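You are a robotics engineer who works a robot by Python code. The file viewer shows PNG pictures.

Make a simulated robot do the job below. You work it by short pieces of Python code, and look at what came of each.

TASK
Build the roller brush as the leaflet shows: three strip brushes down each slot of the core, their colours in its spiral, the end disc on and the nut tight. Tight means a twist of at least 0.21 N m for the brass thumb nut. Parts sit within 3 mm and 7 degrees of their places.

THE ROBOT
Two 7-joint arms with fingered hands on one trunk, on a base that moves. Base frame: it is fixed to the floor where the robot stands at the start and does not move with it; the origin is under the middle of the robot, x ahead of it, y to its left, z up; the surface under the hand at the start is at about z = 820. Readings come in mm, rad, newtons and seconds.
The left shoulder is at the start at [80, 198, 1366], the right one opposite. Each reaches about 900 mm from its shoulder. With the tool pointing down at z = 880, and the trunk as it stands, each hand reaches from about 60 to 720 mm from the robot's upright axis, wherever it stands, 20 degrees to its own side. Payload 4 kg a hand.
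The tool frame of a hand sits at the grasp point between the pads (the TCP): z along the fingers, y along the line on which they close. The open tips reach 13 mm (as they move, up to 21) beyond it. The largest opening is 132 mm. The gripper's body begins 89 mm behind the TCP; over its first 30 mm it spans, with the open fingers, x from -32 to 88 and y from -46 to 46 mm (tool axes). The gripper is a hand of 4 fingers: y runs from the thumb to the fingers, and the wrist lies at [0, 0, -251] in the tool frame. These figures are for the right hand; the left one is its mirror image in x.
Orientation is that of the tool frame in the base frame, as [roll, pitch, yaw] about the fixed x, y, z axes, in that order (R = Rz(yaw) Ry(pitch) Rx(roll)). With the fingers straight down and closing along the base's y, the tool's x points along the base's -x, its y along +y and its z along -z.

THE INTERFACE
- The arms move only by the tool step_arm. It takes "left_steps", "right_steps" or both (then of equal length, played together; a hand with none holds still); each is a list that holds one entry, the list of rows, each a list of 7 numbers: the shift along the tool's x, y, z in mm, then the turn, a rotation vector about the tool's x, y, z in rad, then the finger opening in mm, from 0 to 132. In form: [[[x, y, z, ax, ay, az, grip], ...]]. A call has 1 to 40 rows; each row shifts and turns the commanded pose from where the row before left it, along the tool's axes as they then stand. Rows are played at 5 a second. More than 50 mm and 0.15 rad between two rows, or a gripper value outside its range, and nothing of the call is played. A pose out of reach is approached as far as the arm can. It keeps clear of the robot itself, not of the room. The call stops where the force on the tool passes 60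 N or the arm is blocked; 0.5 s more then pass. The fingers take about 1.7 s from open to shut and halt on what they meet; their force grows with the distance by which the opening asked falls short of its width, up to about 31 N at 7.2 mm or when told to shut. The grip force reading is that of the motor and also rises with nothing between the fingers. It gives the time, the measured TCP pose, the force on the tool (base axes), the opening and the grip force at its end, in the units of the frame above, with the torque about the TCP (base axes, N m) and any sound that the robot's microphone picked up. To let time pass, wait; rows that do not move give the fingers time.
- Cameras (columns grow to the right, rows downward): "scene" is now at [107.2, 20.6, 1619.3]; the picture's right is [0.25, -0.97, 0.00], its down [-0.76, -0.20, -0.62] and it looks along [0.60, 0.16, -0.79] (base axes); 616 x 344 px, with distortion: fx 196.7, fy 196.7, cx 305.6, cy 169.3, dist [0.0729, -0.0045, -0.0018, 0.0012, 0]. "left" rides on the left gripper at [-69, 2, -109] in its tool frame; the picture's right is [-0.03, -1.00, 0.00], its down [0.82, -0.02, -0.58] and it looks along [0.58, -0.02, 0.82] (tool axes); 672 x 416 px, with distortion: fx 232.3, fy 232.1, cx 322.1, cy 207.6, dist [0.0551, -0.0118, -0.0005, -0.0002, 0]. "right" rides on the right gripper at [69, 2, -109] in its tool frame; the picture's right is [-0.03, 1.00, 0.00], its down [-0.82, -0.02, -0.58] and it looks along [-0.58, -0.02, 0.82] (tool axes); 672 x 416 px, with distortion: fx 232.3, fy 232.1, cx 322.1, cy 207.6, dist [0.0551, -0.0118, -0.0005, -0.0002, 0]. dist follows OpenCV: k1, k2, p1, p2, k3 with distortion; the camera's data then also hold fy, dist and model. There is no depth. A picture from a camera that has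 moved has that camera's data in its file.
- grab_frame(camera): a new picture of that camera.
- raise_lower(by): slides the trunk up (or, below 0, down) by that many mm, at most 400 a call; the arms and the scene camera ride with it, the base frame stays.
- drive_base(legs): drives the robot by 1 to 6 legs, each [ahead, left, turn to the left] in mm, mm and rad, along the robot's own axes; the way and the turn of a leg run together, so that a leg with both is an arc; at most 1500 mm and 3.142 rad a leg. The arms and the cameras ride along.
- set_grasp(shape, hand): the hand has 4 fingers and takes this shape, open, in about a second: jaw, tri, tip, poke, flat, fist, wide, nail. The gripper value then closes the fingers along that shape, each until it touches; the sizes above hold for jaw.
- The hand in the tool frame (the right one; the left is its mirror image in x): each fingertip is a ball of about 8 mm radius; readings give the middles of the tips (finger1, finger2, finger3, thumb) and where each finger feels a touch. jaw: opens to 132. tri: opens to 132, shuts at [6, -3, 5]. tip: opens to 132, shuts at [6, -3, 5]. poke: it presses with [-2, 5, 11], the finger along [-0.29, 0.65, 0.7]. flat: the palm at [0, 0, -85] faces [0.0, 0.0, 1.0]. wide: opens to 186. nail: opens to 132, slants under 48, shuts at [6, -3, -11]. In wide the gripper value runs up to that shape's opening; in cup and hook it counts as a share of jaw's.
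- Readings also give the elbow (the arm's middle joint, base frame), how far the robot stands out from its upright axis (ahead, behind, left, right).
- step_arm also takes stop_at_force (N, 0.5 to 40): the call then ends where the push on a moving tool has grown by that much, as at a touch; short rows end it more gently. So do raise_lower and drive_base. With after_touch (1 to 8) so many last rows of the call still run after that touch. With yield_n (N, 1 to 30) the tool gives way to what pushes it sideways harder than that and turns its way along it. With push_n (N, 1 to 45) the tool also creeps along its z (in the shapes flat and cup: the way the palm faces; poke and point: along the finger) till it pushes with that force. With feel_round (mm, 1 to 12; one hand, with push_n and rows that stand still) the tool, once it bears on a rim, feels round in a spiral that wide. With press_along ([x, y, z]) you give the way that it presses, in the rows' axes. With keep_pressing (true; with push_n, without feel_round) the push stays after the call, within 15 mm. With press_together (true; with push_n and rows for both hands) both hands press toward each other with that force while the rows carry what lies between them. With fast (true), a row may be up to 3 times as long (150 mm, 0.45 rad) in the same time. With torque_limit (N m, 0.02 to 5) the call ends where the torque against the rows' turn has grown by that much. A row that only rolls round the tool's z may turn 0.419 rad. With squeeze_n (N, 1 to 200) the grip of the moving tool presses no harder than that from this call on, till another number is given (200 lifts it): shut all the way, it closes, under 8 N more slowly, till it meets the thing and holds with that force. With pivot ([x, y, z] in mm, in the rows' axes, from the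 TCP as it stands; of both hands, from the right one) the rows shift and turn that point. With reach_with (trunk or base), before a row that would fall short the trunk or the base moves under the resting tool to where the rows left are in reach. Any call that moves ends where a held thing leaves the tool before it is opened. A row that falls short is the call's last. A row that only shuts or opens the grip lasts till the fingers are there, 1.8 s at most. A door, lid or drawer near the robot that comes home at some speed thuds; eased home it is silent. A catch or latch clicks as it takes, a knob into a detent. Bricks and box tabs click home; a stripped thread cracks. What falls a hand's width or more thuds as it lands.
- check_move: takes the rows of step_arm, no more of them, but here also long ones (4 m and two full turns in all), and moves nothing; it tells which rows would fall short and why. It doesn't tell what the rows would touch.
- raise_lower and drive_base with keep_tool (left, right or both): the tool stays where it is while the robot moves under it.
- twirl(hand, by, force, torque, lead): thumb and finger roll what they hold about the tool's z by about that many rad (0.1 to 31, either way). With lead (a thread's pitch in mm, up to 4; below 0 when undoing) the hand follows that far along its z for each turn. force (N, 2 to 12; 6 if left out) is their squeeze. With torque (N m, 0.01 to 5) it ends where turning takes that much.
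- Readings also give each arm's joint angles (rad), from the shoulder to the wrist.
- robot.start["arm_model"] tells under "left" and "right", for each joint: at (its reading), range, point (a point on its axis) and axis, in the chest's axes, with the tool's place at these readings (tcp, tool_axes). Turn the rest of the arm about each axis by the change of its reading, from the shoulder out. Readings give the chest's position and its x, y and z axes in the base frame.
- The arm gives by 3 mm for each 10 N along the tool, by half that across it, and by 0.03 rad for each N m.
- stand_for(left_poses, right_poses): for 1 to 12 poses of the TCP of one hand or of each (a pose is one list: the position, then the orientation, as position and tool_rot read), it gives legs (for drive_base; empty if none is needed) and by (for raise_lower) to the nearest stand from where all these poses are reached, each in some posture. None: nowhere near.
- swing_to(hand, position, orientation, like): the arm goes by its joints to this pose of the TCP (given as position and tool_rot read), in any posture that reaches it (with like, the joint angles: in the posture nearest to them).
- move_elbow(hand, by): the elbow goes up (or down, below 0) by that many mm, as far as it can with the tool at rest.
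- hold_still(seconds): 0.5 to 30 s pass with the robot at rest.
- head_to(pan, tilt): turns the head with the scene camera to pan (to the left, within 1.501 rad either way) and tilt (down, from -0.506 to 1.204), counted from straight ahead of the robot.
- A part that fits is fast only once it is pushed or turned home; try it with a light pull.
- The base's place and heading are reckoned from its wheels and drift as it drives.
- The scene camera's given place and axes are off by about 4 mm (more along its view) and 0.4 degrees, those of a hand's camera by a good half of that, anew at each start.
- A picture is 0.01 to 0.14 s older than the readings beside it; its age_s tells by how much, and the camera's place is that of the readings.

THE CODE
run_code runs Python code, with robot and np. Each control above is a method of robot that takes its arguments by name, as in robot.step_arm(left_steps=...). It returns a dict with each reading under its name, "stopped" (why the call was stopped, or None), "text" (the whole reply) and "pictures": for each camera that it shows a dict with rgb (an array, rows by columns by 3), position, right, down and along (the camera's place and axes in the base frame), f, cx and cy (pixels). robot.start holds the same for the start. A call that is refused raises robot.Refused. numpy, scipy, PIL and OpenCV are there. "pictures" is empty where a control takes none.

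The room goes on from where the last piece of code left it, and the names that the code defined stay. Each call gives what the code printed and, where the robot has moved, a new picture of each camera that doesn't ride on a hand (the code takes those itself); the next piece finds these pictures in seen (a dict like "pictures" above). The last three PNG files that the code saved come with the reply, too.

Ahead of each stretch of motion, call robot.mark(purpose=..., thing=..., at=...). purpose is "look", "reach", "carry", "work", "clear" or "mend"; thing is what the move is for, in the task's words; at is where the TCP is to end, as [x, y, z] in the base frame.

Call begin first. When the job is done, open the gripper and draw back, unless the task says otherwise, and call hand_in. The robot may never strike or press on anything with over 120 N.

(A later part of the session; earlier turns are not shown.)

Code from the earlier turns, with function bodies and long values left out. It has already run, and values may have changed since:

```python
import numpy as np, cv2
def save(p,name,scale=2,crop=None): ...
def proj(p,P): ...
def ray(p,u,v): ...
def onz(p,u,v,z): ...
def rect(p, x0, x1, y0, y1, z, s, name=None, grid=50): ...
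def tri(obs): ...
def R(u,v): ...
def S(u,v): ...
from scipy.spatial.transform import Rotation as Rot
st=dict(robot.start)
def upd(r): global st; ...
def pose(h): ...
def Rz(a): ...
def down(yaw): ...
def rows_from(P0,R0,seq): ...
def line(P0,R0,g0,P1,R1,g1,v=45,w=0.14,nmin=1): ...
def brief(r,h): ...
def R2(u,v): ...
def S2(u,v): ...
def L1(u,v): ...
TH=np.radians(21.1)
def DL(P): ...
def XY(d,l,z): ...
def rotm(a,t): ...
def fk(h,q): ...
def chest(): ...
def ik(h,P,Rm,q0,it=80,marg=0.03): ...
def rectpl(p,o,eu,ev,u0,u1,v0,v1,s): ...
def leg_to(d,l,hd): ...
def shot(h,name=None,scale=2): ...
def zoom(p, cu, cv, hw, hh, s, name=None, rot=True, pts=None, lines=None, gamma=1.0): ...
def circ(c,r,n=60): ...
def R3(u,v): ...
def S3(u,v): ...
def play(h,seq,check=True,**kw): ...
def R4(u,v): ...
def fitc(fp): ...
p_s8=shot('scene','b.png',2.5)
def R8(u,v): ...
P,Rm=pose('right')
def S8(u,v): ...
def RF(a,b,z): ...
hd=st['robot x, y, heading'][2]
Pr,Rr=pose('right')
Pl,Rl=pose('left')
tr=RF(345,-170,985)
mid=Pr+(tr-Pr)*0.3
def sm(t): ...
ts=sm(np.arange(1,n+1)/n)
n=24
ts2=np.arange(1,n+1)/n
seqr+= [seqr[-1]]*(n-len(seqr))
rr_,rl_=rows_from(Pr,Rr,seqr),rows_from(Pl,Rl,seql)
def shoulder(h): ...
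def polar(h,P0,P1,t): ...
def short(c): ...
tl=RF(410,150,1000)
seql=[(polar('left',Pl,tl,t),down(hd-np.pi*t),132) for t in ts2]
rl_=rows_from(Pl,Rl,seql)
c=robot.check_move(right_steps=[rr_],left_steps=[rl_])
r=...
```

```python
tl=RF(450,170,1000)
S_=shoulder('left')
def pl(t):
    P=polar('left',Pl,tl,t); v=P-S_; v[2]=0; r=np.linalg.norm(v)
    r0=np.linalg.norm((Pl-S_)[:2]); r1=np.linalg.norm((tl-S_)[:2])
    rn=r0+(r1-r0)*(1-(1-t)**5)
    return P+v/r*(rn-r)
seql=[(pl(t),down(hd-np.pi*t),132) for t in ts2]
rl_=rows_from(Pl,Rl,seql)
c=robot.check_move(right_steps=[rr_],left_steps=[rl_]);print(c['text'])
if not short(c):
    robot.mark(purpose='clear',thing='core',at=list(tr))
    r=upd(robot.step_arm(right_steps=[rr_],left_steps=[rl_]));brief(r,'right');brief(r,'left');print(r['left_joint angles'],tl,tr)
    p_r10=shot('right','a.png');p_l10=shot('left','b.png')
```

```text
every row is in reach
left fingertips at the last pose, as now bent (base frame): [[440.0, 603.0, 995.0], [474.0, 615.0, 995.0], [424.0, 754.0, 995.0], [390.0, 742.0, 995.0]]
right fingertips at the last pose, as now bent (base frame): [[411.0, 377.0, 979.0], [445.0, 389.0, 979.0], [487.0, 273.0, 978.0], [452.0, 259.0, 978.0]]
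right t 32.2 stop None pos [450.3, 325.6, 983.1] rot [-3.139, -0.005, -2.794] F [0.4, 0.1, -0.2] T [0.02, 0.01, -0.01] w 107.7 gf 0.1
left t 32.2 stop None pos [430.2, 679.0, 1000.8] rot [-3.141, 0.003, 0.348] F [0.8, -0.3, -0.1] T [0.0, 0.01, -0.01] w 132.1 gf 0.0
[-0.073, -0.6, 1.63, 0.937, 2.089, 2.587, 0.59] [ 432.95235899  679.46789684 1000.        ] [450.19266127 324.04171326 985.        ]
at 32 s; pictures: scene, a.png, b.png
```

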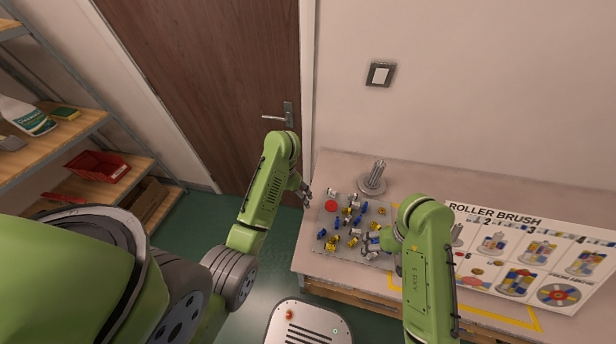

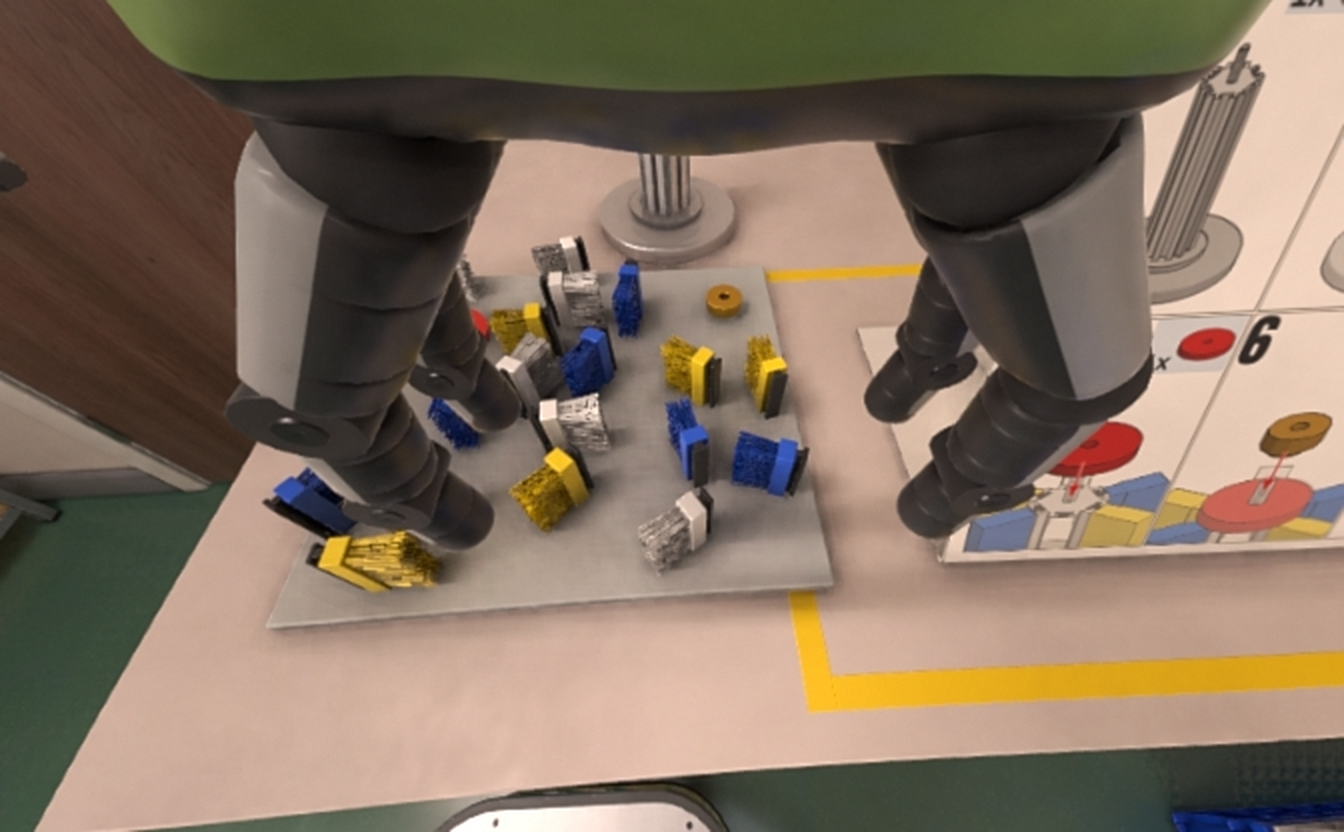

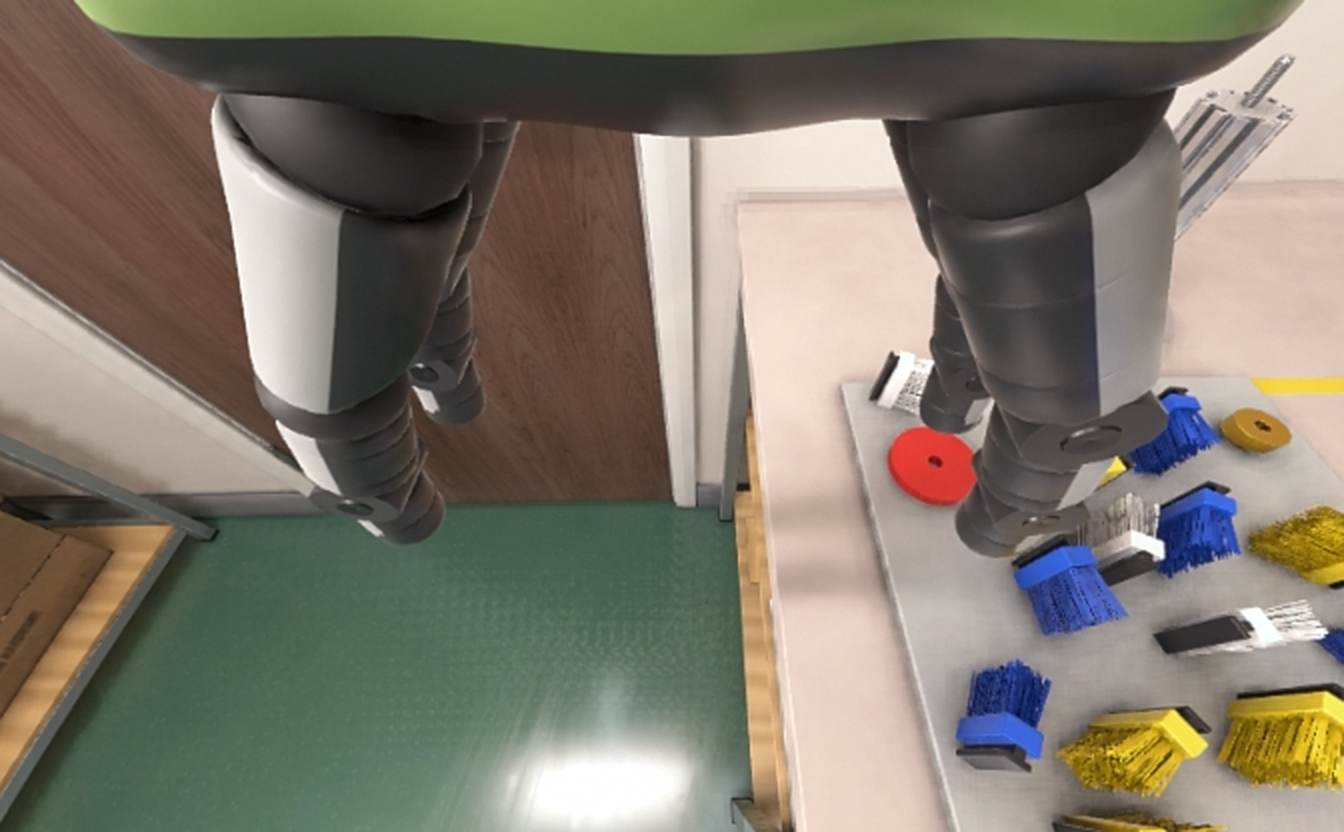

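```python
def legs_via(wps):
    x,y,a=st['robot x, y, heading'];out=[]
    for d,l,hd in wps:
        T=XY(d,l,0);da=(hd+TH-a+np.pi)%(2*np.pi)-np.pi
        v=Rz(-a-da/2)@(T-[x,y,0])/(np.sinc(da/2/np.pi));out.append([float(v[0]),float(v[1]),float(da)]);x,y,a=T[0],T[1],a+da
    return out
lg=legs_via([(195,690,np.radians(-20)),(615,695,np.radians(-90))]);print(lg)
robot.mark(purpose='reach',thing='strip brushes',at=list(XY(785,245,1000)))
r=upd(robot.drive_base(legs=lg));brief(r,'left');x,y,a=r['robot x, y, heading'];print(DL([x,y,0]),np.degrees(a-TH))
r=upd(robot.set_grasp(shape='tri',hand='left'));print(r['left_fingertips'],r['left_gripper_width'])
p_r11=shot('right','a.png');p_l11=shot('left','b.png');p_s11=shot('scene')
```

```text
[[-69.03609054338642, 368.09924247717976, -0.32880137822806255], [252.20137018156362, 369.4648345656181, -1.2217304763960306]]
left t 37.9 stop None pos [649.4, 531.8, 1001.4] rot [-3.139, 0.002, -1.191] F [0.2, -0.2, 0.9] T [0.04, 0.02, -0.04] w 132.1 gf 0.0
[622.43936146 702.52568018   0.        ] -89.16738606154179
[[-18.3, 72.9, 4.5], [18.4, 73.7, 4.3], [18.1, -74.0, 4.8], [-18.4, -73.9, 4.6]] 132.1
at 39 s; pictures: scene, a.png, b.png
```

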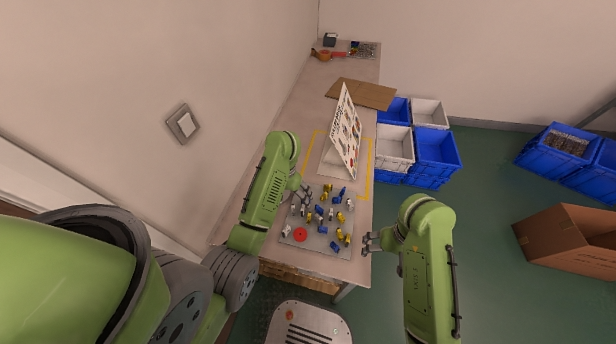

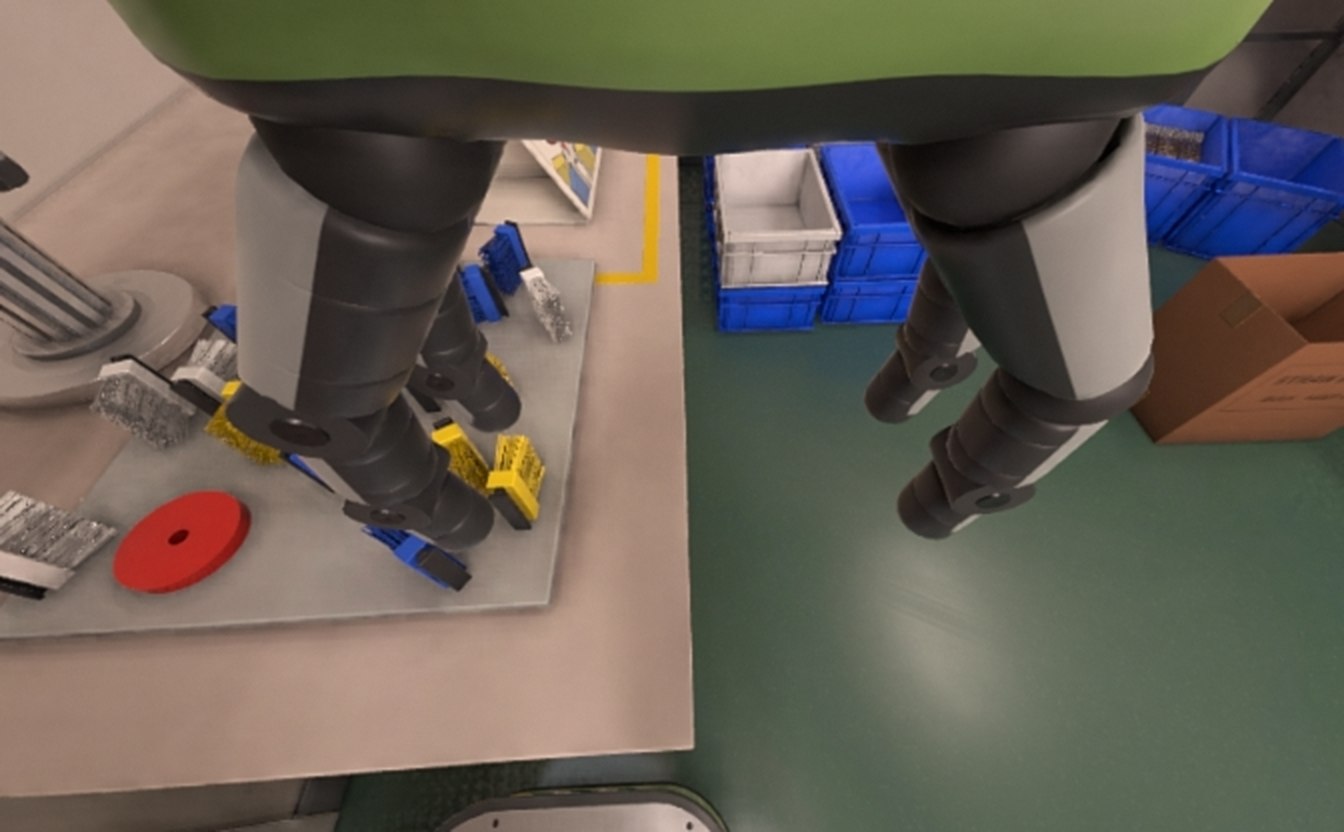

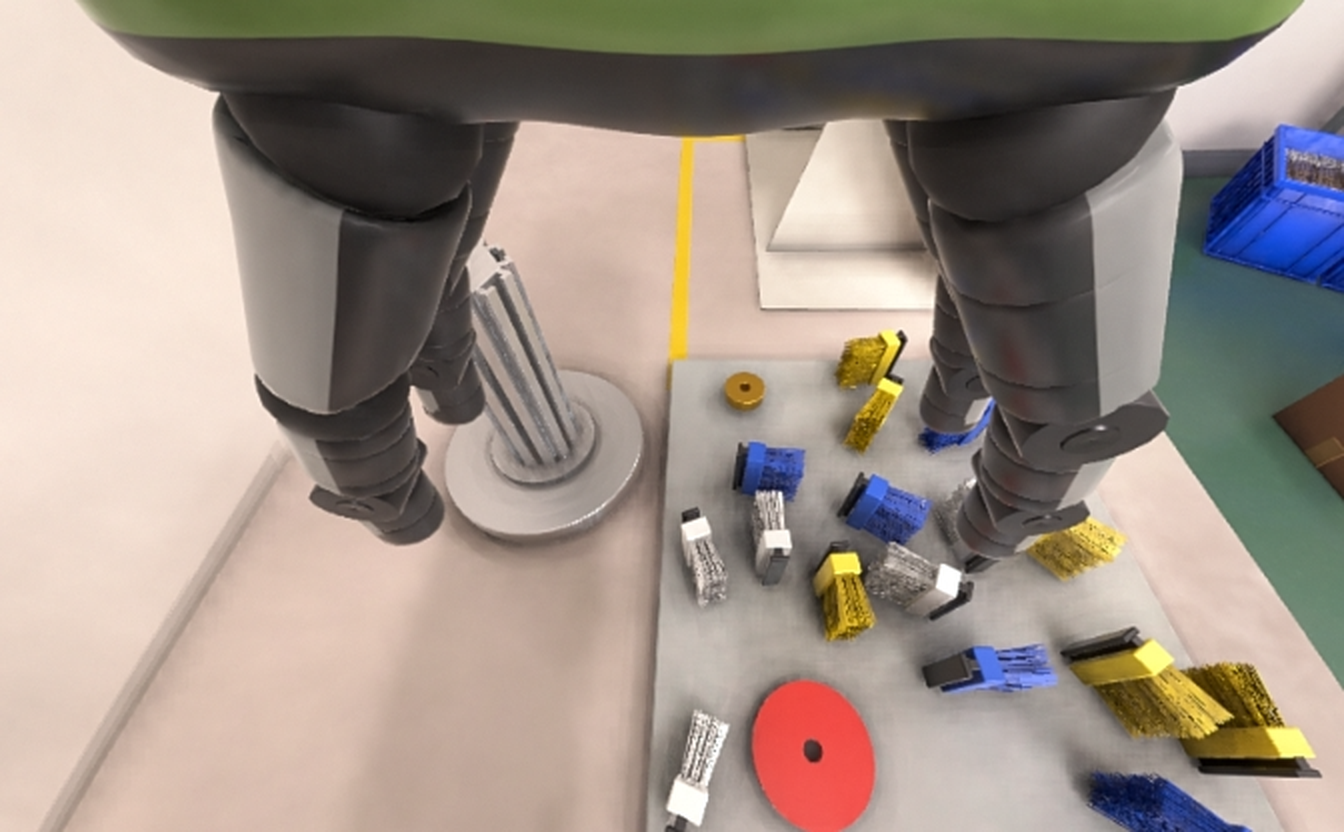

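```python
Za=zoom(p_l11,400,280,80,60,9,'a.png')
Zb=zoom(p_l11,560,355,110,60,7,'b.png')
Zc=zoom(p_l10,570,350,102,66,7,'c.png')
```

```text
at 39 s; pictures: a.png, b.png, c.png
```

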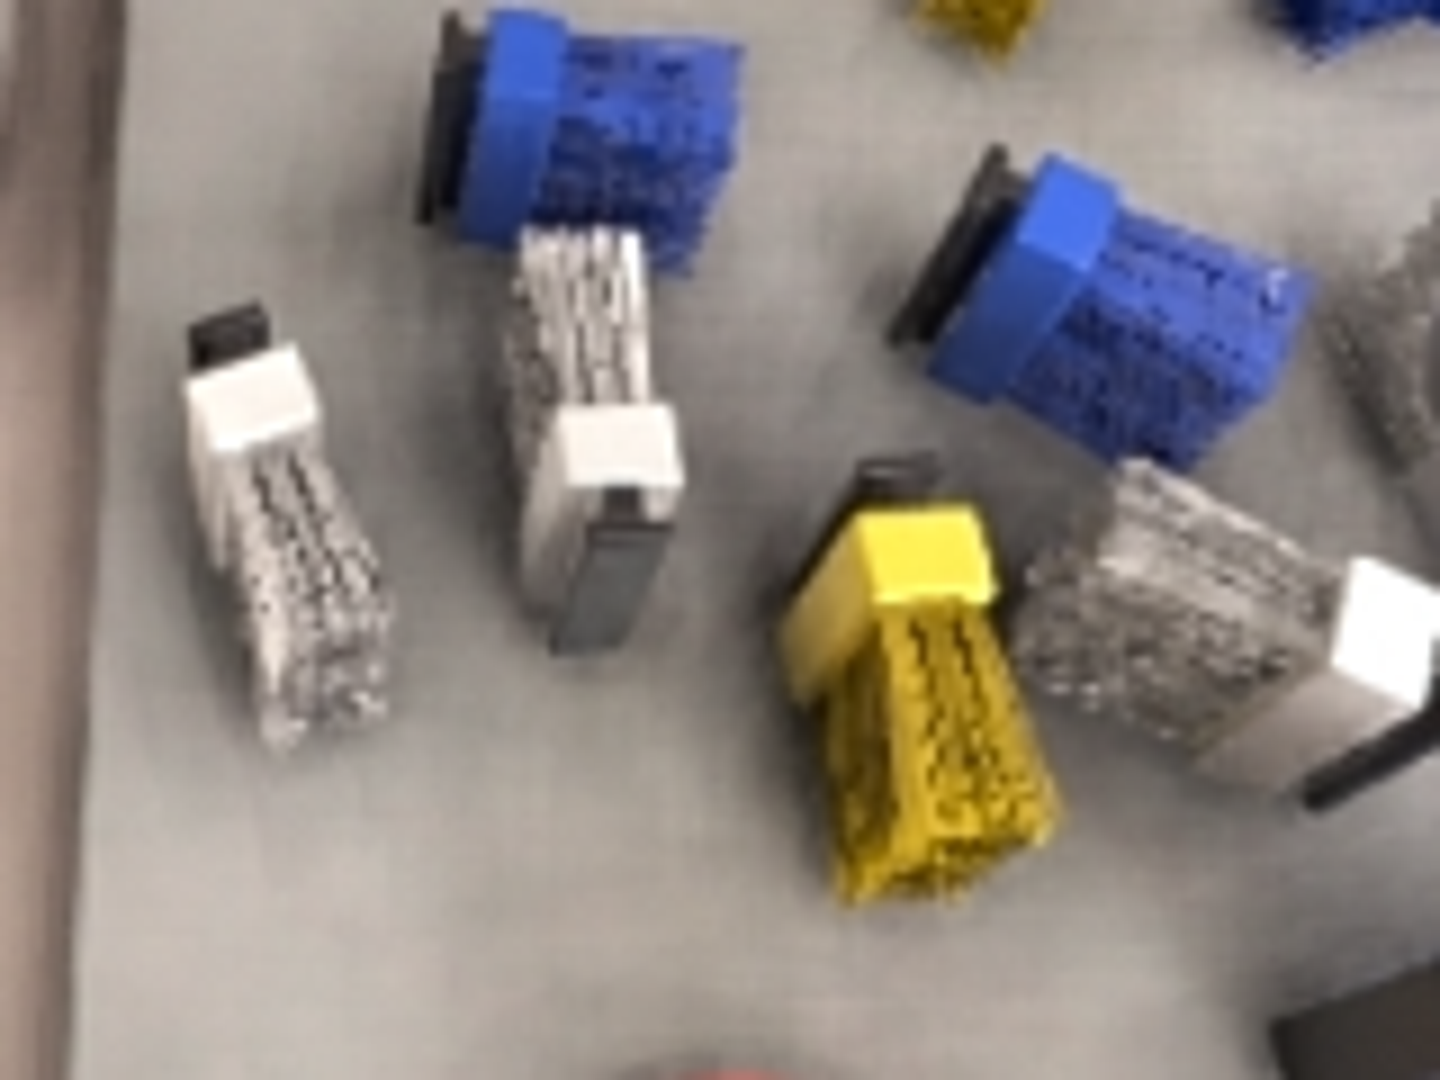

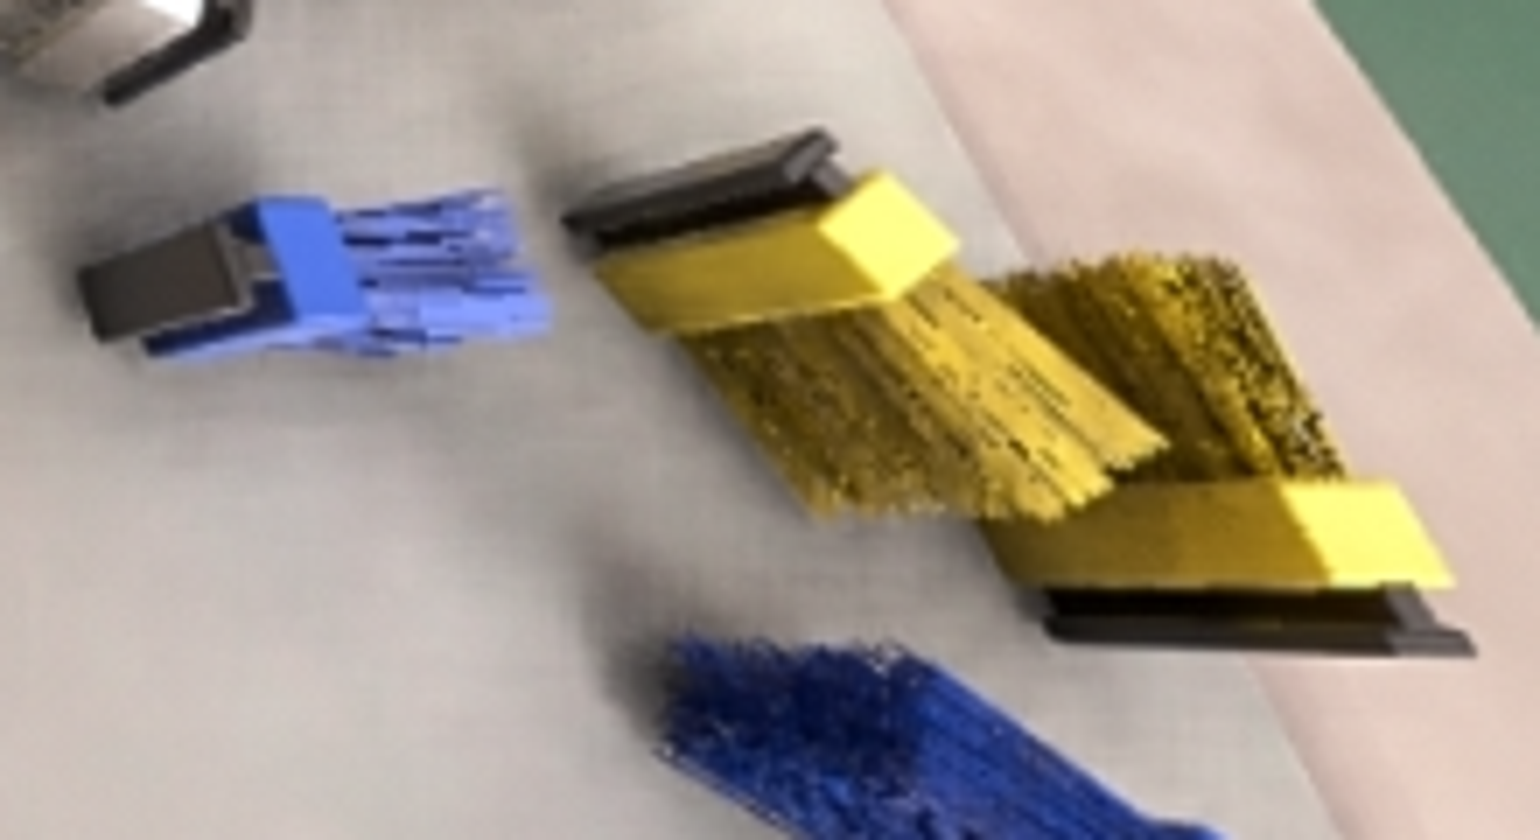

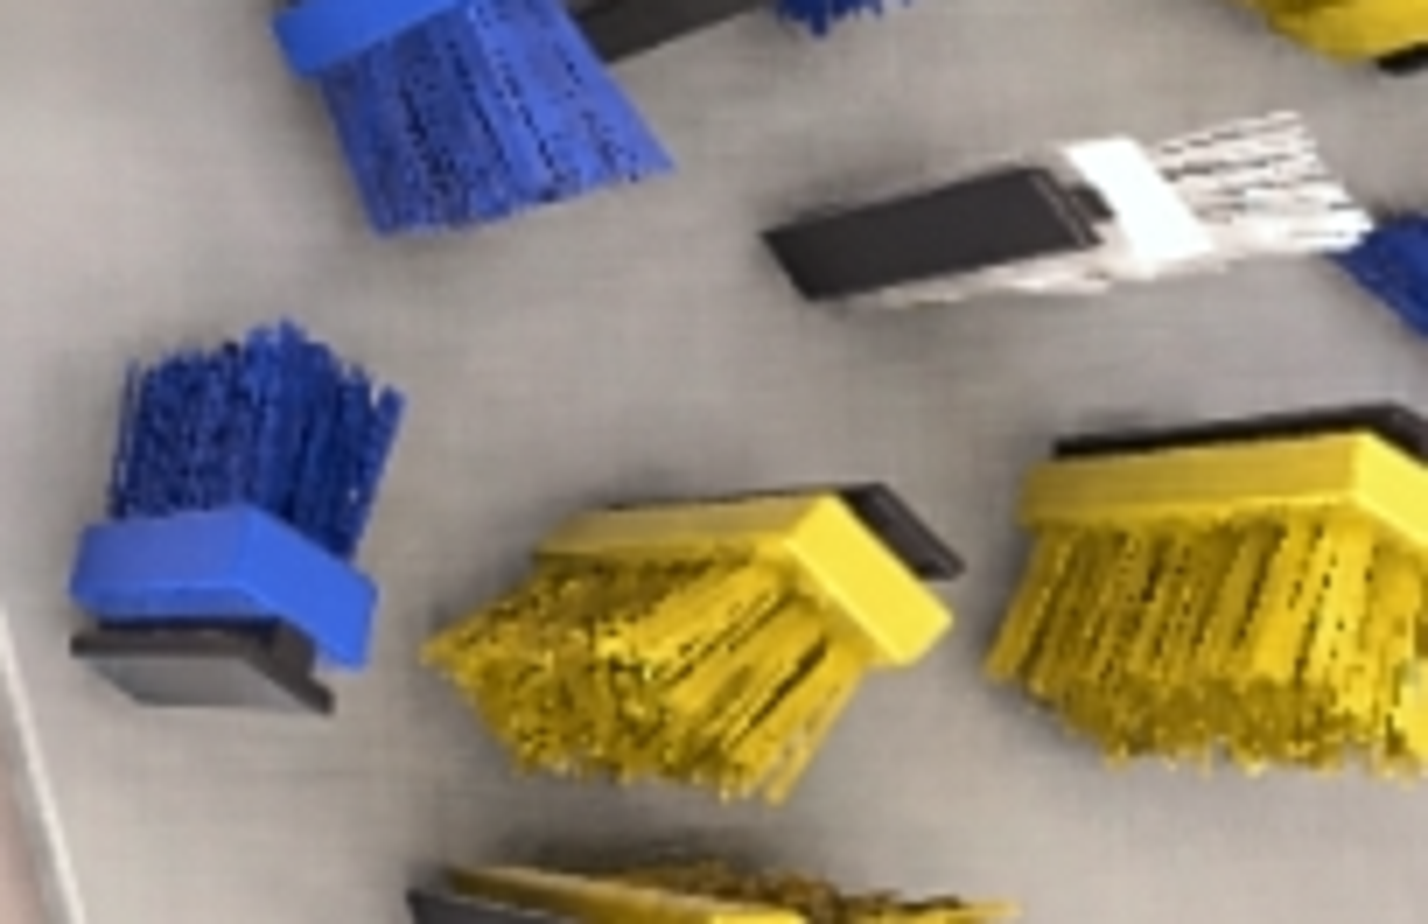

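```python
from scipy.optimize import least_squares
def L11(u,v): return (p_l11,671.5-u/2,415.5-v/2)
def R11(u,v): return (p_r11,671.5-u/2,415.5-v/2)
print('disc hole',tri([L11(813,750),R11(178,537)]))
print('yB blk',tri([Zb(1456,586),R11(514,485)]))
for z in [865,870]:
  A=np.array([onz(*Zb(*uv),z) for uv in [(820,224),(885,169),(961,241),(889,300),(781,166),(817,128),(838,147)]])
  B=np.array([onz(*Zb(*uv),z) for uv in [(1332,585),(1456,586),(1393,480),(1277,482),(1391,654),(1477,655),(1463,632)]])
  for Q in (A,B):
    v=(Q[1]-Q[0]+Q[2]-Q[3]);v/=np.linalg.norm(v);u=np.array([v[1],-v[0],0]);u*=np.sign(u@(Q[3]-Q[0]))
    c=Q[:4].mean(0);print(z,c.round(1),np.c_[(Q-c)@u,(Q-c)@v].round(1).tolist())
  for Q,pt,k in [(A,(594,263),0),(A,(652,335),3),(A,(562,218),4),(B,(1011,583),0),(B,(1050,640),4)]:
    d_=ray(*Zb(*pt));t=((Q[k]-p_l11['position'])[:2]@d_[:2])/(d_[:2]@d_[:2]);print('  bottom',(p_l11['position']+t*d_-Q[k]).round(1))
rect(p_l11,380,760,230,640,868,3.2,'a.png',grid=20)
rect(p_r10,380,760,230,640,868,3.2,'b.png',grid=20)
rect(p_l10,380,760,230,640,868,3.2,'c.png',grid=20)
```

```text
disc hole (array([575.41814794, 572.66587037, 835.91475648]), [array([-0.1,  0.8]), array([ 0.5, -0.5])])
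yB blk (array([401.54040268, 496.75293952, 873.22846042]), [array([0., 1.]), array([ 0.3, -0.6])])
865 [448.4 478.4 865. ] [[-4.6, -6.7], [-4.8, 7.0], [4.8, 7.1], [4.6, -7.5], [-11.2, -4.5], [-12.0, 4.1], [-9.2, 4.3]]
865 [402.3 492.2 865. ] [[-5.0, -7.4], [-5.1, 6.8], [5.1, 7.2], [5.0, -6.6], [-11.4, -5.3], [-11.5, 4.3], [-9.4, 4.3]]
  bottom [  0.5  -0.7 -44.7]
  bottom [  0.   -0.  -44.7]
  bottom [  0.2  -0.2 -45.8]
  bottom [ -0.1   0.2 -44.6]
  bottom [ -0.    0.1 -45.6]
870 [451.9 480.7 870. ] [[-4.5, -6.5], [-4.7, 6.9], [4.7, 7.0], [4.5, -7.3], [-11.0, -4.4], [-11.7, 4.0], [-9.1, 4.2]]
870 [406.8 494.3 870. ] [[-4.9, -7.2], [-5.0, 6.6], [5.0, 7.0], [4.9, -6.5], [-11.1, -5.2], [-11.3, 4.2], [-9.2, 4.2]]
  bottom [  0.5  -0.7 -43.8]
  bottom [  0.   -0.  -43.7]
  bottom [  0.2  -0.2 -44.9]
  bottom [ -0.1   0.2 -43.7]
  bottom [ -0.    0.1 -44.6]
at 39 s; pictures: a.png, b.png, c.png
```

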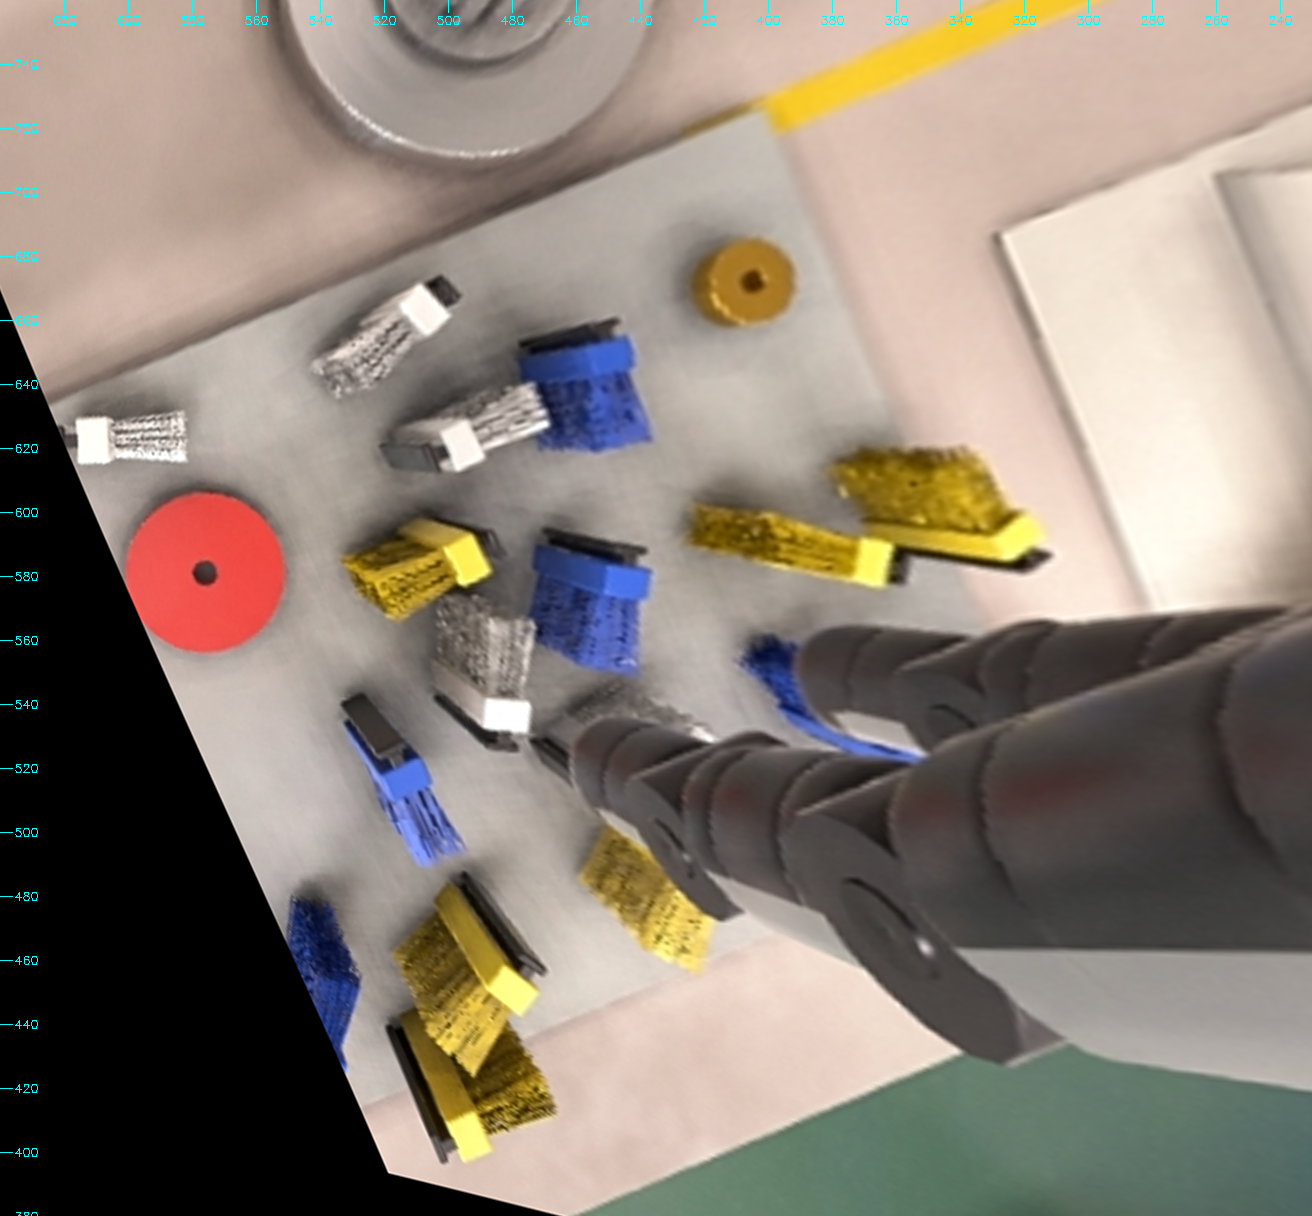

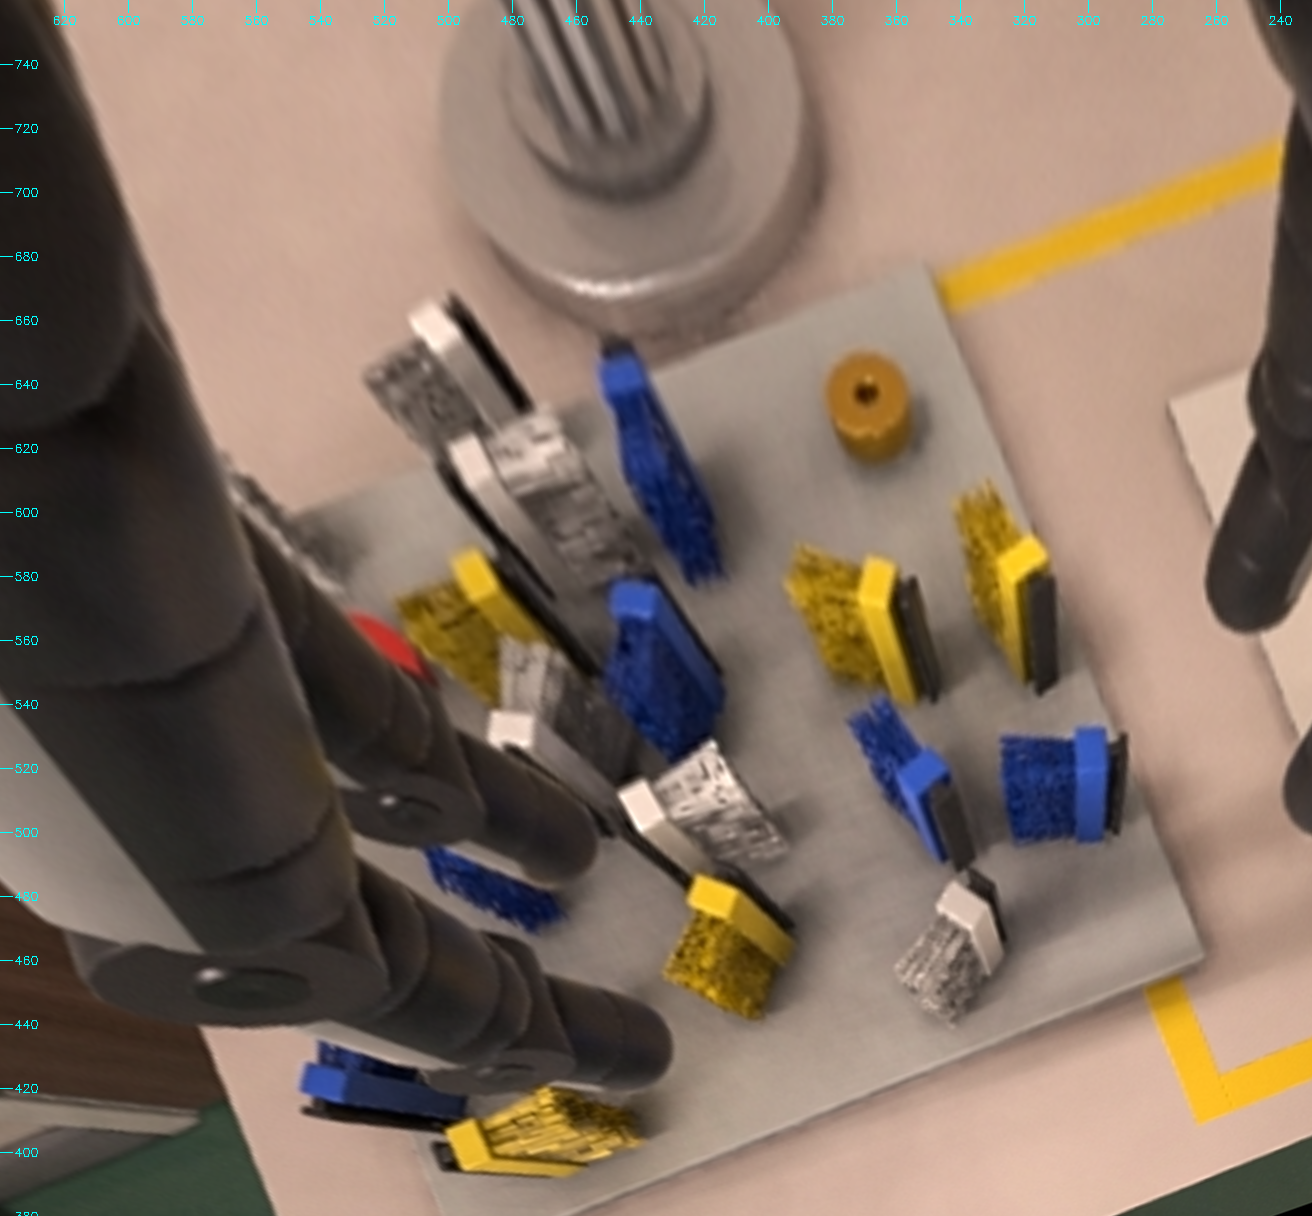

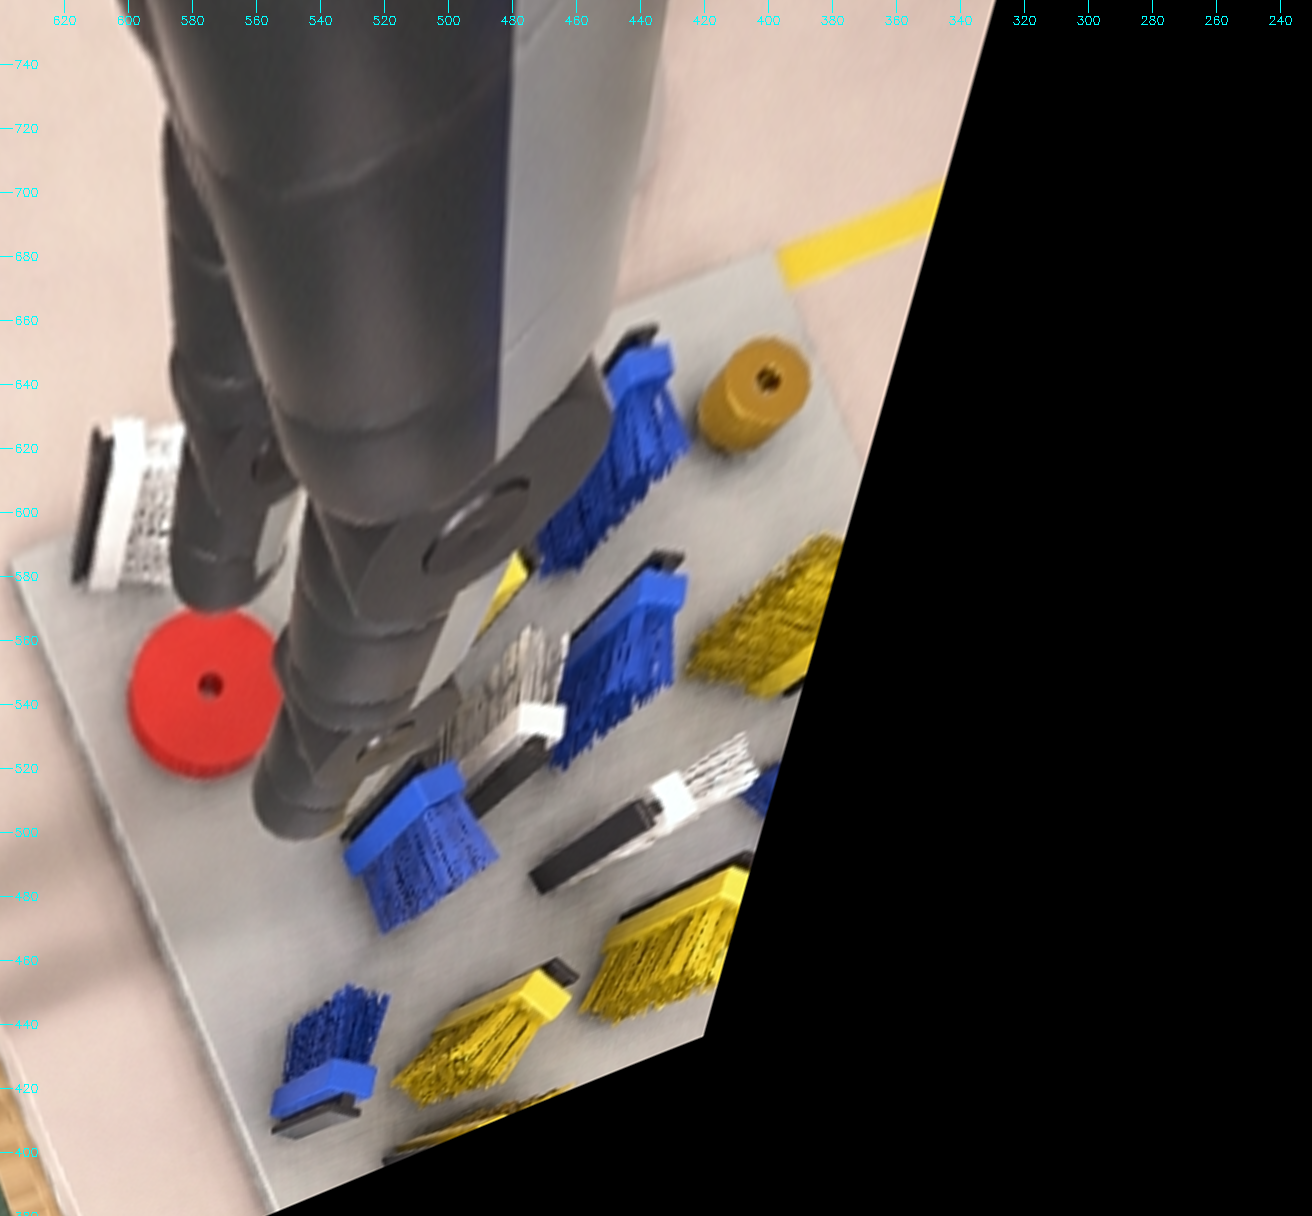

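```python
def px(c,r_,off=(0,0)): return np.array([760-(r_+off[1])/3.2,640-(c+off[0])/3.2])
raw={'W1':((92,440),(185,437)),'W2':((425,308),(352,372)),'W3':((458,445),(540,405)),'B1':((615,352),(632,443)),'Y1':((468,558),(392,607)),'B2':((627,583),(615,670)),'W4':((507,715),(512,620)),'B3':((405,773),(445,857)),'Y2':((515,992),(455,1063)),'Y3':((470,1143),(548,1103)),'Y4':((875,562),(785,545)),'Y5':((1018,532),(975,452))}
rawb={'W5':((640,803),(720,760),(-2,-13)),'Y6':((712,897),(680,985),(-1,-12)),'B4':((925,770),(868,705),(-2,-19)),'B5':((1090,750),(1003,755),(-2,-23)),'W6':((960,905),(910,980),(0,-17)),'B6':((325,1080),(345,990),(2,-3))}
ST={}
for k,v in list(raw.items())+list(rawb.items()):
    off=v[2] if len(v)>2 else (0,0); a,b=px(*v[0],off),px(*v[1],off); d=(b-a)/np.linalg.norm(b-a)
    ST[k]=np.array([*(a-11.4*d),np.arctan2(d[1],d[0])])   # origin = back of T-foot, angle = bristle direction
ZT=825.5;H=44.
CP,CR=pose('left');CG=132;LOG=[]
def go(seq,check=True,quiet=False,**kw):
    global CP,CR,CG
    rows=rows_from(CP,CR,seq)
    if check:
        c=robot.check_move(left_steps=[rows])
        if short(c): raise RuntimeError(c['text'])
    r=upd(robot.step_arm(left_steps=[rows],**kw))
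    P,Rm=pose('left')
    if r['stopped'] is None and 'out of reach' not in r['text'] and 'push_n' not in kw:
        CP,CR,CG=np.array(seq[-1][0],float),seq[-1][1],seq[-1][2]
        LOG.append((P-CP,Rot.from_matrix(Rm@CR.T).as_rotvec()))
    else:
        print('!! commanded pose uncertain:',r['stopped'])
    if not quiet:
        print('t',r['time'],'cmd',CP.round(1),'err',(P-CP).round(1),(Rot.from_matrix(Rm@CR.T).as_rotvec()*1000).round(),'F',r['left_ft_force'],'T',r['left_ft_torque'],'w',r['left_gripper_width'],'gf',r['left_grip_force'],'q7',r['left_joint angles'][6])
    ex=[l for l in r['text'].split('\n') if not l.startswith(('left_','right_','time','trunk','robot x','stands','chest','head pan','left joints allow'))]
    if ex: print(ex)
    return r
s=ST['W1'];yw=s[2]+np.pi;u=np.array([np.cos(s[2]),np.sin(s[2])])
tgt=np.array([*(s[:2]+u*30),905])
n=8;ts=sm(np.arange(1,n+1)/n)
R1=down(yw);rv=Rot.from_matrix(CR.T@R1).as_rotvec()
seq=[(CP+(tgt-CP)*t,CR@Rot.from_rotvec(rv*t).as_matrix(),132+(36-132)*min(1,t*1.2)) for t in ts]
robot.mark(purpose='reach',thing='white strip brush',at=[*tgt[:2],866])
r=go(seq);print(r['left_fingertips'],r['left_joint angles'])
p_l12=shot('left','a.png');p_r12=shot('right','b.png')
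```

```text
t 41.4 cmd [623.1 592.7 905. ] err [ 0.6  0.1 -3.3] [ 3. -0.  1.] F [0.5, -0.8, -0.6] T [0.0, 0.0, -0.02] w 34.6 gf 0.1 q7 0.485
[[-17.9, 24.6, 5.4], [17.7, 25.4, 5.6], [17.9, -25.0, 4.9], [-18.2, -26.2, 6.2]] [-0.101, -0.815, 1.332, 1.302, 2.306, 2.293, 0.485]
at 41 s; pictures: scene, a.png, b.png
```

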